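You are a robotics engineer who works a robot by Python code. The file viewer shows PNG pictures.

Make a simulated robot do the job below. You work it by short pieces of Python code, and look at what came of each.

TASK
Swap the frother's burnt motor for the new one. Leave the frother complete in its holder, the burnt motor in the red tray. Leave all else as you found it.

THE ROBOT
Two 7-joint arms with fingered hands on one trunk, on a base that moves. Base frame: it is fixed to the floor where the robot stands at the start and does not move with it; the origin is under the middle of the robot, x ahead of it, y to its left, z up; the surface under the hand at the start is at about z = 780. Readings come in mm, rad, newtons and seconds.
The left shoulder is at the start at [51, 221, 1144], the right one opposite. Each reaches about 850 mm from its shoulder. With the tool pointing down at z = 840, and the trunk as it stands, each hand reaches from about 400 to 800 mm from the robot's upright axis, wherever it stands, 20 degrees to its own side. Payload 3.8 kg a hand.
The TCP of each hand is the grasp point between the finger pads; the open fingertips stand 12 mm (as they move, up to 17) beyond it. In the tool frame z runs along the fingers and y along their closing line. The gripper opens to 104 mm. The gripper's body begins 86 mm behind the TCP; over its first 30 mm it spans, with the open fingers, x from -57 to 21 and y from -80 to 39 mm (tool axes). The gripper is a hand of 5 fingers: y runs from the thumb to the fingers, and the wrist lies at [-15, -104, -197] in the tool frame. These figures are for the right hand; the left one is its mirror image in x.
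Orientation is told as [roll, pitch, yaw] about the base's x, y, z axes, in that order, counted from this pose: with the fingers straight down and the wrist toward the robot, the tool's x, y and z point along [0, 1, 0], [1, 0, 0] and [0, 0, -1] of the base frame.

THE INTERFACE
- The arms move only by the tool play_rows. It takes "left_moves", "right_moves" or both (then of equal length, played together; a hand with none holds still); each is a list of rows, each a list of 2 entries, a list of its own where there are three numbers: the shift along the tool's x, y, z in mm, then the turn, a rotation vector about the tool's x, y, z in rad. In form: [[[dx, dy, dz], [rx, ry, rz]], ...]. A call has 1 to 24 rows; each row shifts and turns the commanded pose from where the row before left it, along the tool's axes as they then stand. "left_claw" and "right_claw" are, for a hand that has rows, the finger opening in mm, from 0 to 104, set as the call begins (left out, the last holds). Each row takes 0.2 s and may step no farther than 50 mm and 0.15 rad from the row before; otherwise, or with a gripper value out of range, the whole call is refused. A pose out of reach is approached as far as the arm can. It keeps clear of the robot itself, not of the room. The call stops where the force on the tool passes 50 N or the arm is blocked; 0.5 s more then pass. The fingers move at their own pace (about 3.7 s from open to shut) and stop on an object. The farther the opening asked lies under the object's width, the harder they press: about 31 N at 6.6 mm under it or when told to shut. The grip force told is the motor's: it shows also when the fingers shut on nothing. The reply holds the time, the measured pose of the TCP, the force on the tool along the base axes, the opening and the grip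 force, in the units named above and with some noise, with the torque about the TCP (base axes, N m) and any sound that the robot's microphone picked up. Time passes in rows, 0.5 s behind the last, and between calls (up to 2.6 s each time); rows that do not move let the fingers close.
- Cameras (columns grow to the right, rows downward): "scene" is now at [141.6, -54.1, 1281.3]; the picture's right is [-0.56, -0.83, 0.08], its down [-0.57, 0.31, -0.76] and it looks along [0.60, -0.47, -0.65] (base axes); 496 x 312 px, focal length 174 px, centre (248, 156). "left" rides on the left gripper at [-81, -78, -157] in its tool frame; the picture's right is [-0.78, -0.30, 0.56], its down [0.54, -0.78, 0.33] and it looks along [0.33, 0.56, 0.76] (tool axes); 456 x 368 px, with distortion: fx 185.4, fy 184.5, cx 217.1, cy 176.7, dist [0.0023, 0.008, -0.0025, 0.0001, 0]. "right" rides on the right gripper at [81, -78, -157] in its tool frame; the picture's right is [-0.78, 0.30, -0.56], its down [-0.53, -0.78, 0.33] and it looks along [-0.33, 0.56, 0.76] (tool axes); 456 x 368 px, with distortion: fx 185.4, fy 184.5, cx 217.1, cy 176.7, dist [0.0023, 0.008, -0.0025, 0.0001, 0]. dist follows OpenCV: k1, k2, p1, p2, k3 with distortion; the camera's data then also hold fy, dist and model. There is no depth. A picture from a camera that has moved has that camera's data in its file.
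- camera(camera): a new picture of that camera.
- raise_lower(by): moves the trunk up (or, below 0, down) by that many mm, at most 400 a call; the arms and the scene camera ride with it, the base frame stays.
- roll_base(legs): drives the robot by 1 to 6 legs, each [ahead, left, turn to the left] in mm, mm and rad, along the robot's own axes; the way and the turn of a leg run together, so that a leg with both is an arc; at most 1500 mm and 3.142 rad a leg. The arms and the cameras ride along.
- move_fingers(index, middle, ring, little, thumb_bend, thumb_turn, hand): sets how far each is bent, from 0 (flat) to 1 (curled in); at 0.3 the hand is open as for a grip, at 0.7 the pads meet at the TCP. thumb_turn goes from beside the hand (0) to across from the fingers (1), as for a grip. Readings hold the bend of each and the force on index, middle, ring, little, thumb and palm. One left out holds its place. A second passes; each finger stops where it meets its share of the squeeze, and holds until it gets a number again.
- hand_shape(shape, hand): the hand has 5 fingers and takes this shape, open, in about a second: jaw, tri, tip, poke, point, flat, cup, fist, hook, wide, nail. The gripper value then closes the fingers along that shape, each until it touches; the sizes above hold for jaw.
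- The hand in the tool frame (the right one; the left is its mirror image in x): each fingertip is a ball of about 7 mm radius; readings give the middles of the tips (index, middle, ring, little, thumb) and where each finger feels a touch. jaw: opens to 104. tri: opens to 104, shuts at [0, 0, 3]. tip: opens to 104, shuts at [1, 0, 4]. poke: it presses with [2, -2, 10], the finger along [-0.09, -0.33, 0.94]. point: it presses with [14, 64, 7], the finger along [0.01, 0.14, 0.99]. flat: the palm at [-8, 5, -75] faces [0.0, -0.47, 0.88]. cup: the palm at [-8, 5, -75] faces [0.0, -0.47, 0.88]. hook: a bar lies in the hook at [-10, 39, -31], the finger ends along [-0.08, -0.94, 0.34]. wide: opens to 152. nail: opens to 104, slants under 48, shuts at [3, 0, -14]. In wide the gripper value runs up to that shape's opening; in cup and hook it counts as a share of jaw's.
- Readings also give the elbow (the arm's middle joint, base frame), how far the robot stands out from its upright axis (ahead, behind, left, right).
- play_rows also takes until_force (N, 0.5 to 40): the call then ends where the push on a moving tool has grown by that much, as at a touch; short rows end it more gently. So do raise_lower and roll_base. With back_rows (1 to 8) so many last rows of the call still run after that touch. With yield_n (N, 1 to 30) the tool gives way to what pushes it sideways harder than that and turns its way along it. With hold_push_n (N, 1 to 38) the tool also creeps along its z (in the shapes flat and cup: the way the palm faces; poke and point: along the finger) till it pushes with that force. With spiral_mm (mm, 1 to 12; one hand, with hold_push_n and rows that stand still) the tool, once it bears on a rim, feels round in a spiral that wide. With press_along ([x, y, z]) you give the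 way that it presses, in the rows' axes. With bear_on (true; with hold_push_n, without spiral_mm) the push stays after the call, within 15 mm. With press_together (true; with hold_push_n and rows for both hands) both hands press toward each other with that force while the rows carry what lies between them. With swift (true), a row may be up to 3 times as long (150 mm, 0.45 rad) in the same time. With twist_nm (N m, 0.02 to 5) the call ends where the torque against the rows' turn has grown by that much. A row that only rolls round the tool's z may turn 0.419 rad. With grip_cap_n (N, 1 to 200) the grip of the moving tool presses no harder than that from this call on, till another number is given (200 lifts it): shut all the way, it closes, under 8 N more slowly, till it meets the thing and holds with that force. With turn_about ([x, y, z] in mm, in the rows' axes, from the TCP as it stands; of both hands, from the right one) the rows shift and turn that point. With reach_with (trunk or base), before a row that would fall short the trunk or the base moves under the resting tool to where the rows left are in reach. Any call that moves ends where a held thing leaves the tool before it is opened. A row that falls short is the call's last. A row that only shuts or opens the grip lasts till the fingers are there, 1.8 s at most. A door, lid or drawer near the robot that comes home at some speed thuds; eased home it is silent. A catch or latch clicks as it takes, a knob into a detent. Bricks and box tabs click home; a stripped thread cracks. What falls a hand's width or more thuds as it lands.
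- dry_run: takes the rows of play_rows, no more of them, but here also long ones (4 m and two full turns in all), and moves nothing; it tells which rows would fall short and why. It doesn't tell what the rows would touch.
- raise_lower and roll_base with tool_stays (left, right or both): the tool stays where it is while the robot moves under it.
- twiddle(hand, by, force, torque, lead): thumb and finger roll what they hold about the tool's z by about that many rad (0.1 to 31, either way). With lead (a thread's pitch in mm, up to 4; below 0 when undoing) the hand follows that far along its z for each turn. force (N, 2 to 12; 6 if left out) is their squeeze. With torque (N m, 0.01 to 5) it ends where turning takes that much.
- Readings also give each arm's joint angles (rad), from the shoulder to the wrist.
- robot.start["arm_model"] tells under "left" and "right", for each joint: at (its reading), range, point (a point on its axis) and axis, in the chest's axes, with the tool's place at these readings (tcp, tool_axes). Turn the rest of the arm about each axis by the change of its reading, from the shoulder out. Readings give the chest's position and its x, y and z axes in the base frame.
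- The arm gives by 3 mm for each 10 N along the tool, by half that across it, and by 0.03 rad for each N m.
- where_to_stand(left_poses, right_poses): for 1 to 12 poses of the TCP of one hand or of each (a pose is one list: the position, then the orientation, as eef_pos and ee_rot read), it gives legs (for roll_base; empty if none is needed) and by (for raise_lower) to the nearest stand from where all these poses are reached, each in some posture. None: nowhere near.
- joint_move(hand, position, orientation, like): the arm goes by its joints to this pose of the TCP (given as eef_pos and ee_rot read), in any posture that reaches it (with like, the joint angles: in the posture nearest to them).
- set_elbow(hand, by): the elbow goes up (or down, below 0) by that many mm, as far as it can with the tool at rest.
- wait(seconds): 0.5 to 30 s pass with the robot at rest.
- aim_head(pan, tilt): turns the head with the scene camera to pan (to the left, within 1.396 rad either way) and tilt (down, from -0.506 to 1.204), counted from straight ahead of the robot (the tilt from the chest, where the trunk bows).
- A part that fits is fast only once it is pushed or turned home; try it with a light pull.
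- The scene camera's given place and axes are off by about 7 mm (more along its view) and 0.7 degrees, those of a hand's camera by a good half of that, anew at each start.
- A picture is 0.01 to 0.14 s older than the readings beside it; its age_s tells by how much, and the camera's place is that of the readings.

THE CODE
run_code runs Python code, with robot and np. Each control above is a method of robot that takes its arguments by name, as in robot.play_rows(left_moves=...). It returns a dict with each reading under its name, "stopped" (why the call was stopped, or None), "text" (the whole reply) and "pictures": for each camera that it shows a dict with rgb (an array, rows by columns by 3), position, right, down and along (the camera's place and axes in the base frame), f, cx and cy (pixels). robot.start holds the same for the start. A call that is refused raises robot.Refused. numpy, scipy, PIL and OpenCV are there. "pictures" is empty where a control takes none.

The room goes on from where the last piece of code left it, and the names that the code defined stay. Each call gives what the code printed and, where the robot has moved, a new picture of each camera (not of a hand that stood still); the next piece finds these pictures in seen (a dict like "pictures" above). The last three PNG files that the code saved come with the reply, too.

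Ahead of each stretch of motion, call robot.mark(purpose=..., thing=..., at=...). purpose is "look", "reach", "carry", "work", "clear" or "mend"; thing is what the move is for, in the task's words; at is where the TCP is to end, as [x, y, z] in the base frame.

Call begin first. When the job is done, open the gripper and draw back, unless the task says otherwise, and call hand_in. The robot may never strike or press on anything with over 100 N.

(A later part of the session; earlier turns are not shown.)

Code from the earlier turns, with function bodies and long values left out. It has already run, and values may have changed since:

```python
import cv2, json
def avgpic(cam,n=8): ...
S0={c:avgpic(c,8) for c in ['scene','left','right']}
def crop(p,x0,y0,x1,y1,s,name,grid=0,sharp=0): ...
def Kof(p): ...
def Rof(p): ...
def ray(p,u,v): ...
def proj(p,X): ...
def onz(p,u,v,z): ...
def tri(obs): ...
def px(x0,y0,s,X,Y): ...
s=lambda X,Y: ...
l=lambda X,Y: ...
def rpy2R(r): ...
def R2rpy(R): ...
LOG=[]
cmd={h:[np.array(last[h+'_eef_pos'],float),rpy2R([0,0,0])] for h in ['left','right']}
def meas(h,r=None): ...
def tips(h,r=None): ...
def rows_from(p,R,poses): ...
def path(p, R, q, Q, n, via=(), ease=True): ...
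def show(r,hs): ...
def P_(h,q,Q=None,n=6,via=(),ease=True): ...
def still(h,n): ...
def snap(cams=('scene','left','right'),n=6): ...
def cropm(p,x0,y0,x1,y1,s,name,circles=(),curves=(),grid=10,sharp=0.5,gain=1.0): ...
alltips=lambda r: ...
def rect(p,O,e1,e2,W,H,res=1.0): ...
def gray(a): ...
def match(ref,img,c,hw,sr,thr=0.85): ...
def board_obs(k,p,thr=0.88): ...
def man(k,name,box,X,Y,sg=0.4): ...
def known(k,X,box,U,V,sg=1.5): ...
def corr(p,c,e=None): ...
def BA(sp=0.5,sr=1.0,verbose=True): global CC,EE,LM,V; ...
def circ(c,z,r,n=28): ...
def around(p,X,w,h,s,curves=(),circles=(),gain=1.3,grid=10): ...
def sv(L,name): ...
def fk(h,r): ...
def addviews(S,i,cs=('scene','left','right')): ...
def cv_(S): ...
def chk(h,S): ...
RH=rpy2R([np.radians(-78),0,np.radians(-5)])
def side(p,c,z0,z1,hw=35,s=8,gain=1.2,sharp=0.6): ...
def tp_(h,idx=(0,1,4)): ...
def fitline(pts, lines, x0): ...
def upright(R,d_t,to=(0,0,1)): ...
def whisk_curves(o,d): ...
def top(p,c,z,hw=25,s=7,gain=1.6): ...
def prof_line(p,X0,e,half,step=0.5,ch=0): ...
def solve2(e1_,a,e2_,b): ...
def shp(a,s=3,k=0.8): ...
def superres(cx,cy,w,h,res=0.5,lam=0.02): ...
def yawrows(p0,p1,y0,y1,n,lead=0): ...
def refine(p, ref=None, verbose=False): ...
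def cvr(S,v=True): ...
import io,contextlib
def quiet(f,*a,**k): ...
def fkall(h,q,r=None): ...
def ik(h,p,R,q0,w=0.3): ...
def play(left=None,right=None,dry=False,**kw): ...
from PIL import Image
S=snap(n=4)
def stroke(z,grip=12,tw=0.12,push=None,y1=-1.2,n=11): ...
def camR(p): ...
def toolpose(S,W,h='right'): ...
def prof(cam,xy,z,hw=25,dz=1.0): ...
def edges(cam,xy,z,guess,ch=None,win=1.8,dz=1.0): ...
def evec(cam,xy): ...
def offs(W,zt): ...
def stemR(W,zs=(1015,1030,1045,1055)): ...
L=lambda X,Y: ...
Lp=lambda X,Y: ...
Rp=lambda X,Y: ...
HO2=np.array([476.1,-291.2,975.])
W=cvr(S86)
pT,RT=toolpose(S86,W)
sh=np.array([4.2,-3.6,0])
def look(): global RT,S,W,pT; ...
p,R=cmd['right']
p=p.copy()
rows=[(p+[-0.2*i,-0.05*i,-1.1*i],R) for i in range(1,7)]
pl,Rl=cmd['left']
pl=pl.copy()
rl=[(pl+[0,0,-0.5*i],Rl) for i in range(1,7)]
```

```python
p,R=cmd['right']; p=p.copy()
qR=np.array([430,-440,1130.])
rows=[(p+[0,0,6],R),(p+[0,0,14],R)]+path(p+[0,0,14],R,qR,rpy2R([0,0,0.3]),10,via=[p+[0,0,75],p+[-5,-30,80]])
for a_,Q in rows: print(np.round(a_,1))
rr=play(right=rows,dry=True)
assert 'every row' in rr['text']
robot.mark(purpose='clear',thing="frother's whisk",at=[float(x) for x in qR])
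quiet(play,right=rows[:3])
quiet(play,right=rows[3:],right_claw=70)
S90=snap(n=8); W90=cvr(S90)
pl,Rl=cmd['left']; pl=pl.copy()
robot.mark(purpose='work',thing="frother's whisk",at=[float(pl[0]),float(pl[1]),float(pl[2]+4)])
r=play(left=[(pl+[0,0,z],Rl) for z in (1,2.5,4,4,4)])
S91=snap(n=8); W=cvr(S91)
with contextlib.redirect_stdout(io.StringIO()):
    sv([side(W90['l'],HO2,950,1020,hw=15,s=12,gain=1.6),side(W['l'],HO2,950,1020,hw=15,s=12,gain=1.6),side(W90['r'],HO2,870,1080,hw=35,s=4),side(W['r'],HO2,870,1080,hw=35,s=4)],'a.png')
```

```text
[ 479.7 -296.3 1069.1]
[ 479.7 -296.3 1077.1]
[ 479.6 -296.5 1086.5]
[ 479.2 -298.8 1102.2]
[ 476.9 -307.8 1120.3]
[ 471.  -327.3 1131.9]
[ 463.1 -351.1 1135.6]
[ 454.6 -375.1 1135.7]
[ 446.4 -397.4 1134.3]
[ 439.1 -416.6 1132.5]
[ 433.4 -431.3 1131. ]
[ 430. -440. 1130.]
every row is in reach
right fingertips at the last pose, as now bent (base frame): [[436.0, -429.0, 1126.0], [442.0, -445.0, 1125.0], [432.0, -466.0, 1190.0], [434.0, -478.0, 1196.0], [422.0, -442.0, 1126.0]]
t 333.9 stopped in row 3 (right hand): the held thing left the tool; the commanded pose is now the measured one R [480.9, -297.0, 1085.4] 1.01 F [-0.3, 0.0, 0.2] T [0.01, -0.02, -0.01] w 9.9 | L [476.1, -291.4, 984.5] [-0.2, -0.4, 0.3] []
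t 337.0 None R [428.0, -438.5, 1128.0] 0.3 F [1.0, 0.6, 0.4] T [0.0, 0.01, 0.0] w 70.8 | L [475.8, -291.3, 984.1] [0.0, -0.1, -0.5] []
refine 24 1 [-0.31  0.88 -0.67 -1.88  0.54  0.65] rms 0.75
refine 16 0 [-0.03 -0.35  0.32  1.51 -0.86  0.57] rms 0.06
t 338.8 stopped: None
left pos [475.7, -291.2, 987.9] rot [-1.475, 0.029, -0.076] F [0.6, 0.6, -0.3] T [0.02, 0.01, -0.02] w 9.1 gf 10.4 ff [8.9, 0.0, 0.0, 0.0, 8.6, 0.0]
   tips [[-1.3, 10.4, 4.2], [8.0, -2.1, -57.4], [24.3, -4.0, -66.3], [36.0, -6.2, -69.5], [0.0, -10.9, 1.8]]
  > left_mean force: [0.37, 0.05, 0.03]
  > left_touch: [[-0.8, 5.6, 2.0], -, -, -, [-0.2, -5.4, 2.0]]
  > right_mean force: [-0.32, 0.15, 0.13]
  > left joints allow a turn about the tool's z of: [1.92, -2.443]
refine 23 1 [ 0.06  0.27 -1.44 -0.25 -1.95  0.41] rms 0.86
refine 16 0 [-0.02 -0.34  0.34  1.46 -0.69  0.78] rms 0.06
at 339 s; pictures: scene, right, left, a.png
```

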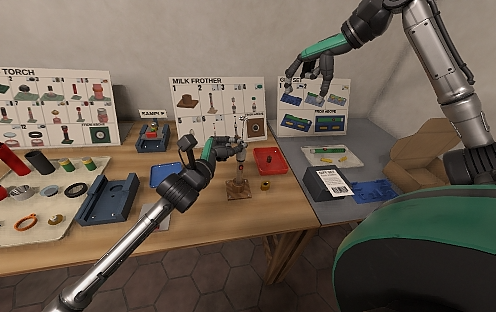

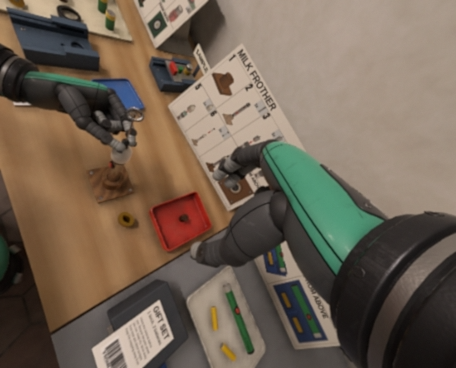

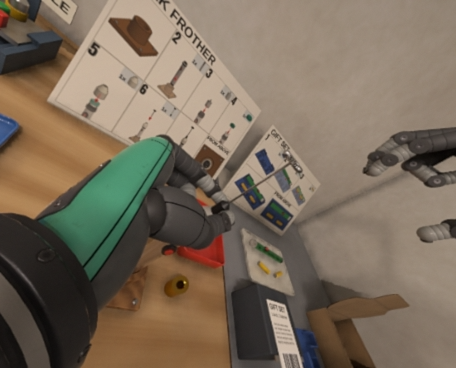

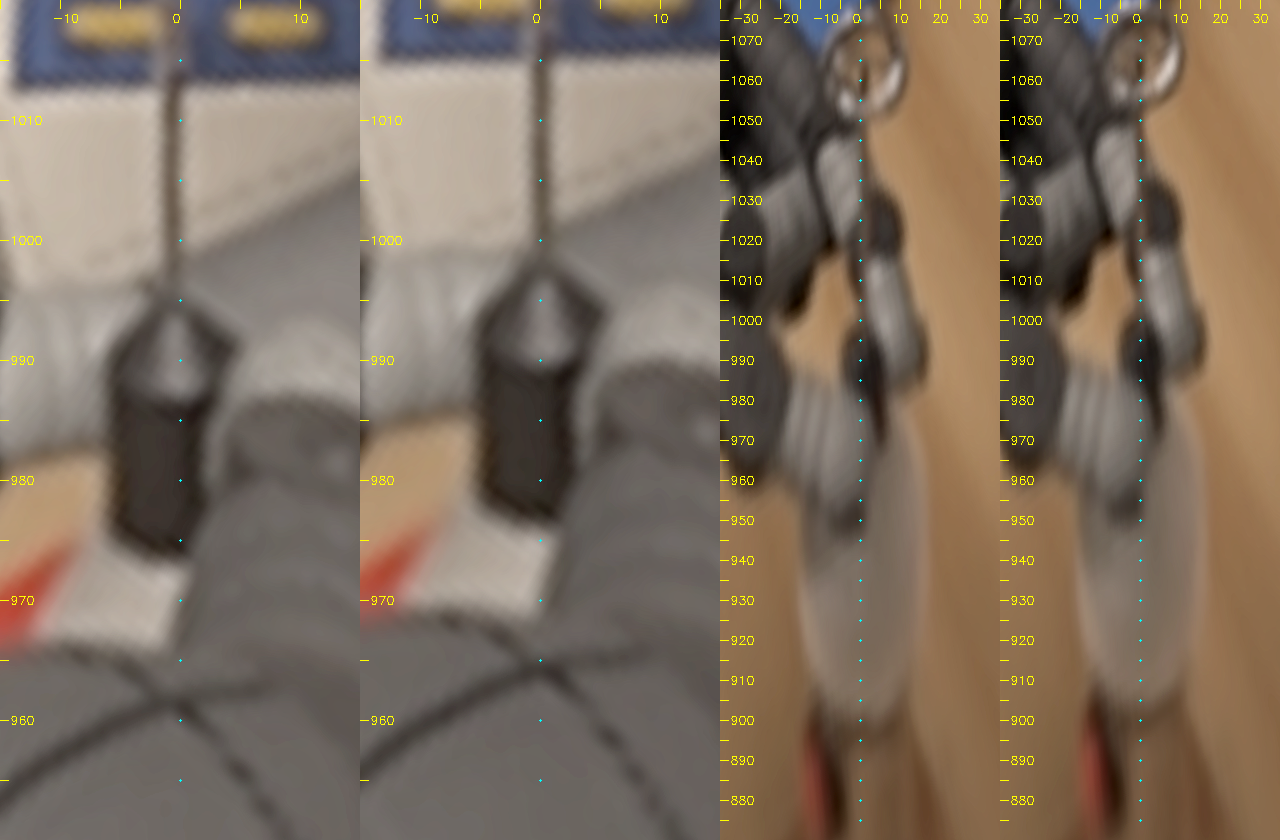

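```python
pl,Rl=cmd['left']; pl=pl.copy()
robot.mark(purpose='carry',thing="frother",at=[float(pl[0]),float(pl[1]),float(pl[2]-5.5)])
r=quiet(play,left=[(pl+[0,0,-z],Rl) for z in (2,4.2,5.6)])
p0=cmd['left'][0].copy()
qL=np.array([470,-150,1000.])
robot.mark(purpose='clear',thing="frother",at=[float(x) for x in qL])
rows=still('left',5)+P_('left',qL,RH,n=9,via=[p0-Rl[:,2]*60])
rr=play(left=rows,dry=True); assert 'every row' in rr['text']
r=play(left=rows,left_claw=70)
S92=snap(n=10); W=cvr(S92)
with contextlib.redirect_stdout(io.StringIO()):
    sv([side(W['l'],HO2,770,1090,hw=50,s=3),side(W['r'],HO2,770,1090,hw=50,s=3),side(W['s'],HO2,770,1090,hw=50,s=3),side(cv_(S0)['s'],HO2,770,1090,hw=50,s=3),side(cv_(S0)['l'],HO2,770,1090,hw=50,s=3)],'a.png')
up=lambda a,k:cv2.resize(a.astype(np.uint8),None,fx=k,fy=k,interpolation=cv2.INTER_CUBIC)
Image.fromarray(np.vstack([up(S0['scene']['rgb'][50:270],3),up(S92['scene']['rgb'][50:270],3)])).save('b.png')
sv([up(S92['left']['rgb'],2),up(S92['right']['rgb'],2)],'c.png')
```

```text
t 339.6 None R [427.9, -438.5, 1128.0] 0.3 F [0.5, -0.5, 0.0] T [0.03, 0.01, -0.01] w 70.8 | L [475.6, -291.9, 981.6] [-0.2, 0.6, 0.0] []
every row is in reach
left fingertips at the last pose, as now bent (base frame): [[480.0, -156.0, 999.0], [474.0, -93.0, 1003.0], [473.0, -82.0, 988.0], [471.0, -75.0, 977.0], [459.0, -152.0, 999.0]]
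t 344.2 stopped: None
left pos [470.3, -150.6, 998.8] rot [-1.375, -0.006, -0.081] F [0.2, 0.7, 1.0] T [-0.03, -0.04, 0.03] w 69.8 gf 0.2 ff [0.0, 0.0, 0.0, 0.1, 0.0, 0.0]
   tips [[0.0, 41.7, 3.8], [9.0, -3.9, -47.0], [25.0, -7.3, -54.7], [35.8, -8.7, -61.7], [-0.7, -43.4, 3.5]]
  > left joints allow a turn about the tool's z of: [6.283, -2.967]
refine 23 1 [ 0.61  0.29 -0.03 -1.05  0.05 -0.5 ] rms 0.07
refine 16 1 [-0.15 -0.06 -0.59  1.18 -0.96 -1.68] rms 0.07
at 344 s; pictures: scene, left, a.png, b.png, c.png
```

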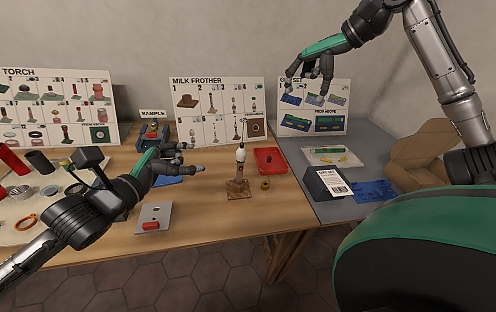

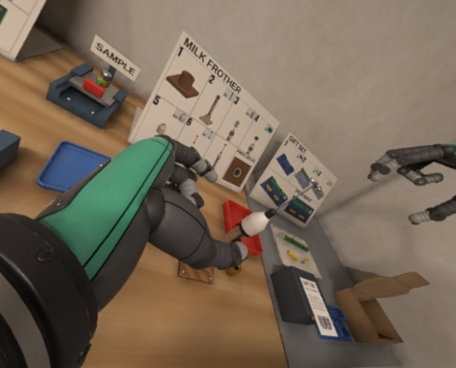

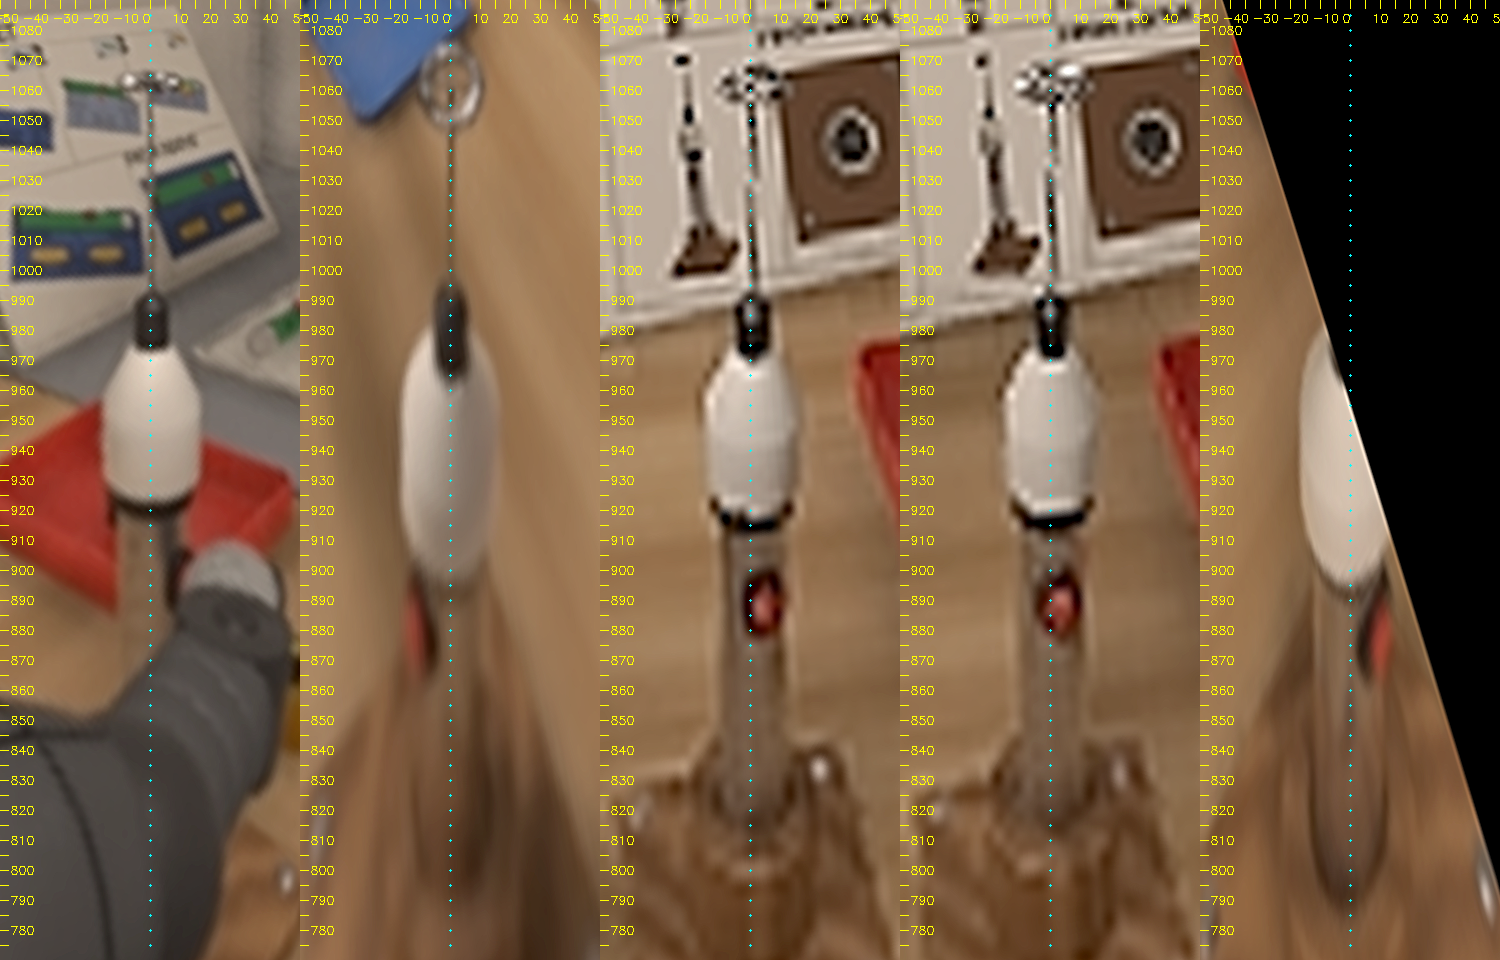

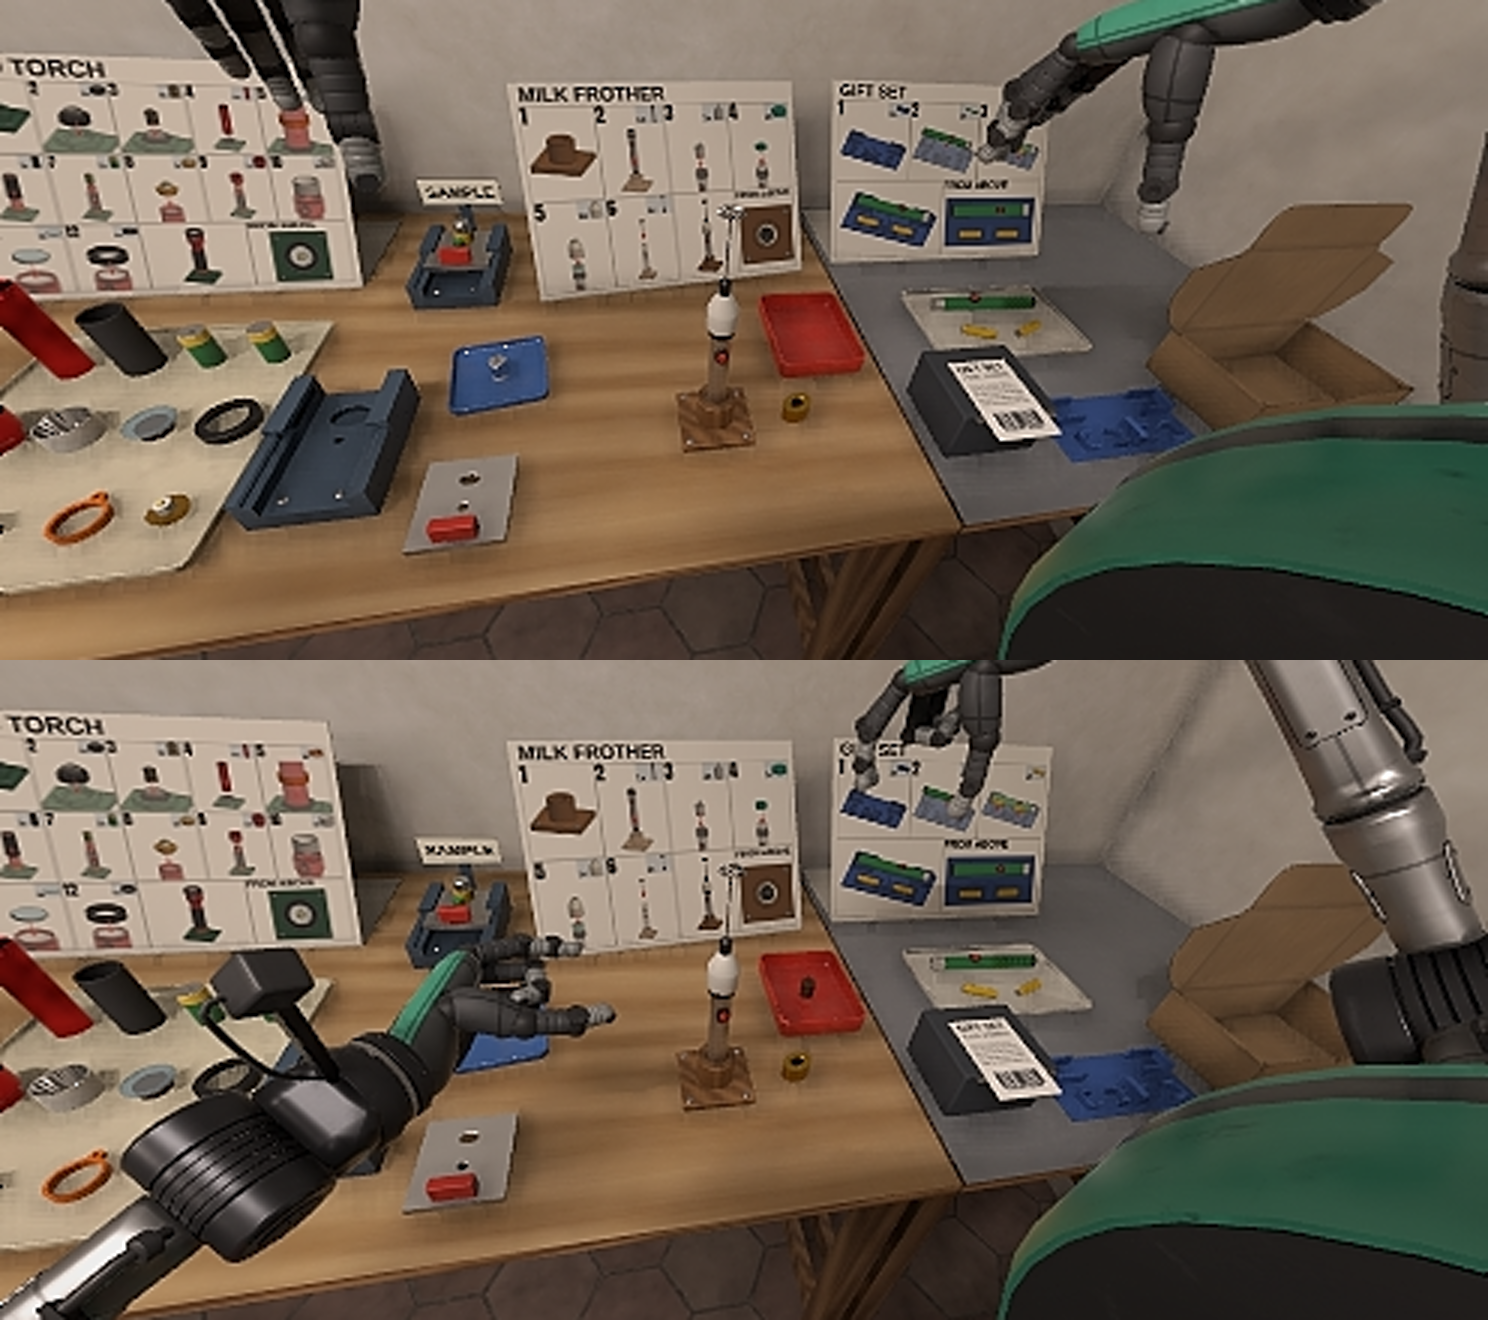

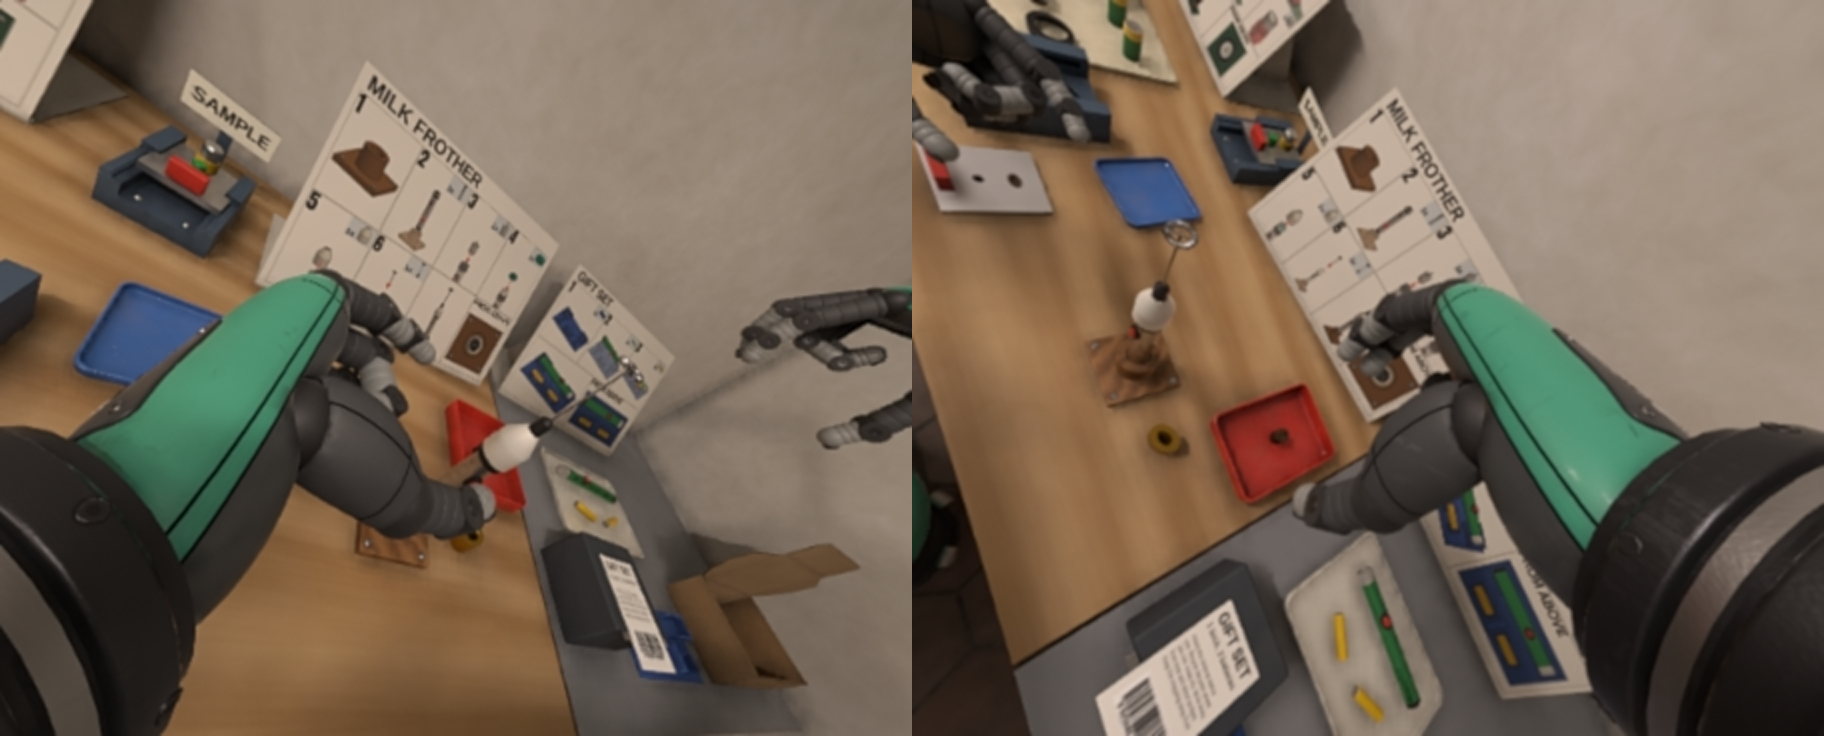

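```python
for r in LOG:
    for l in r['text'].split('\n'):
        if 'heard' in l: print(r['time_s'],l)
print('max force',max(max(np.linalg.norm(r['left_contact_force']),np.linalg.norm(r['right_contact_force'])) for r in LOG))
```

```text
31.6 heard: pop
332.6 heard: snap
max force 19.968224758350452
at 344 s; pictures: none, as the robot has not moved
```

Request:
hand_in()

```text
Handed in.
```

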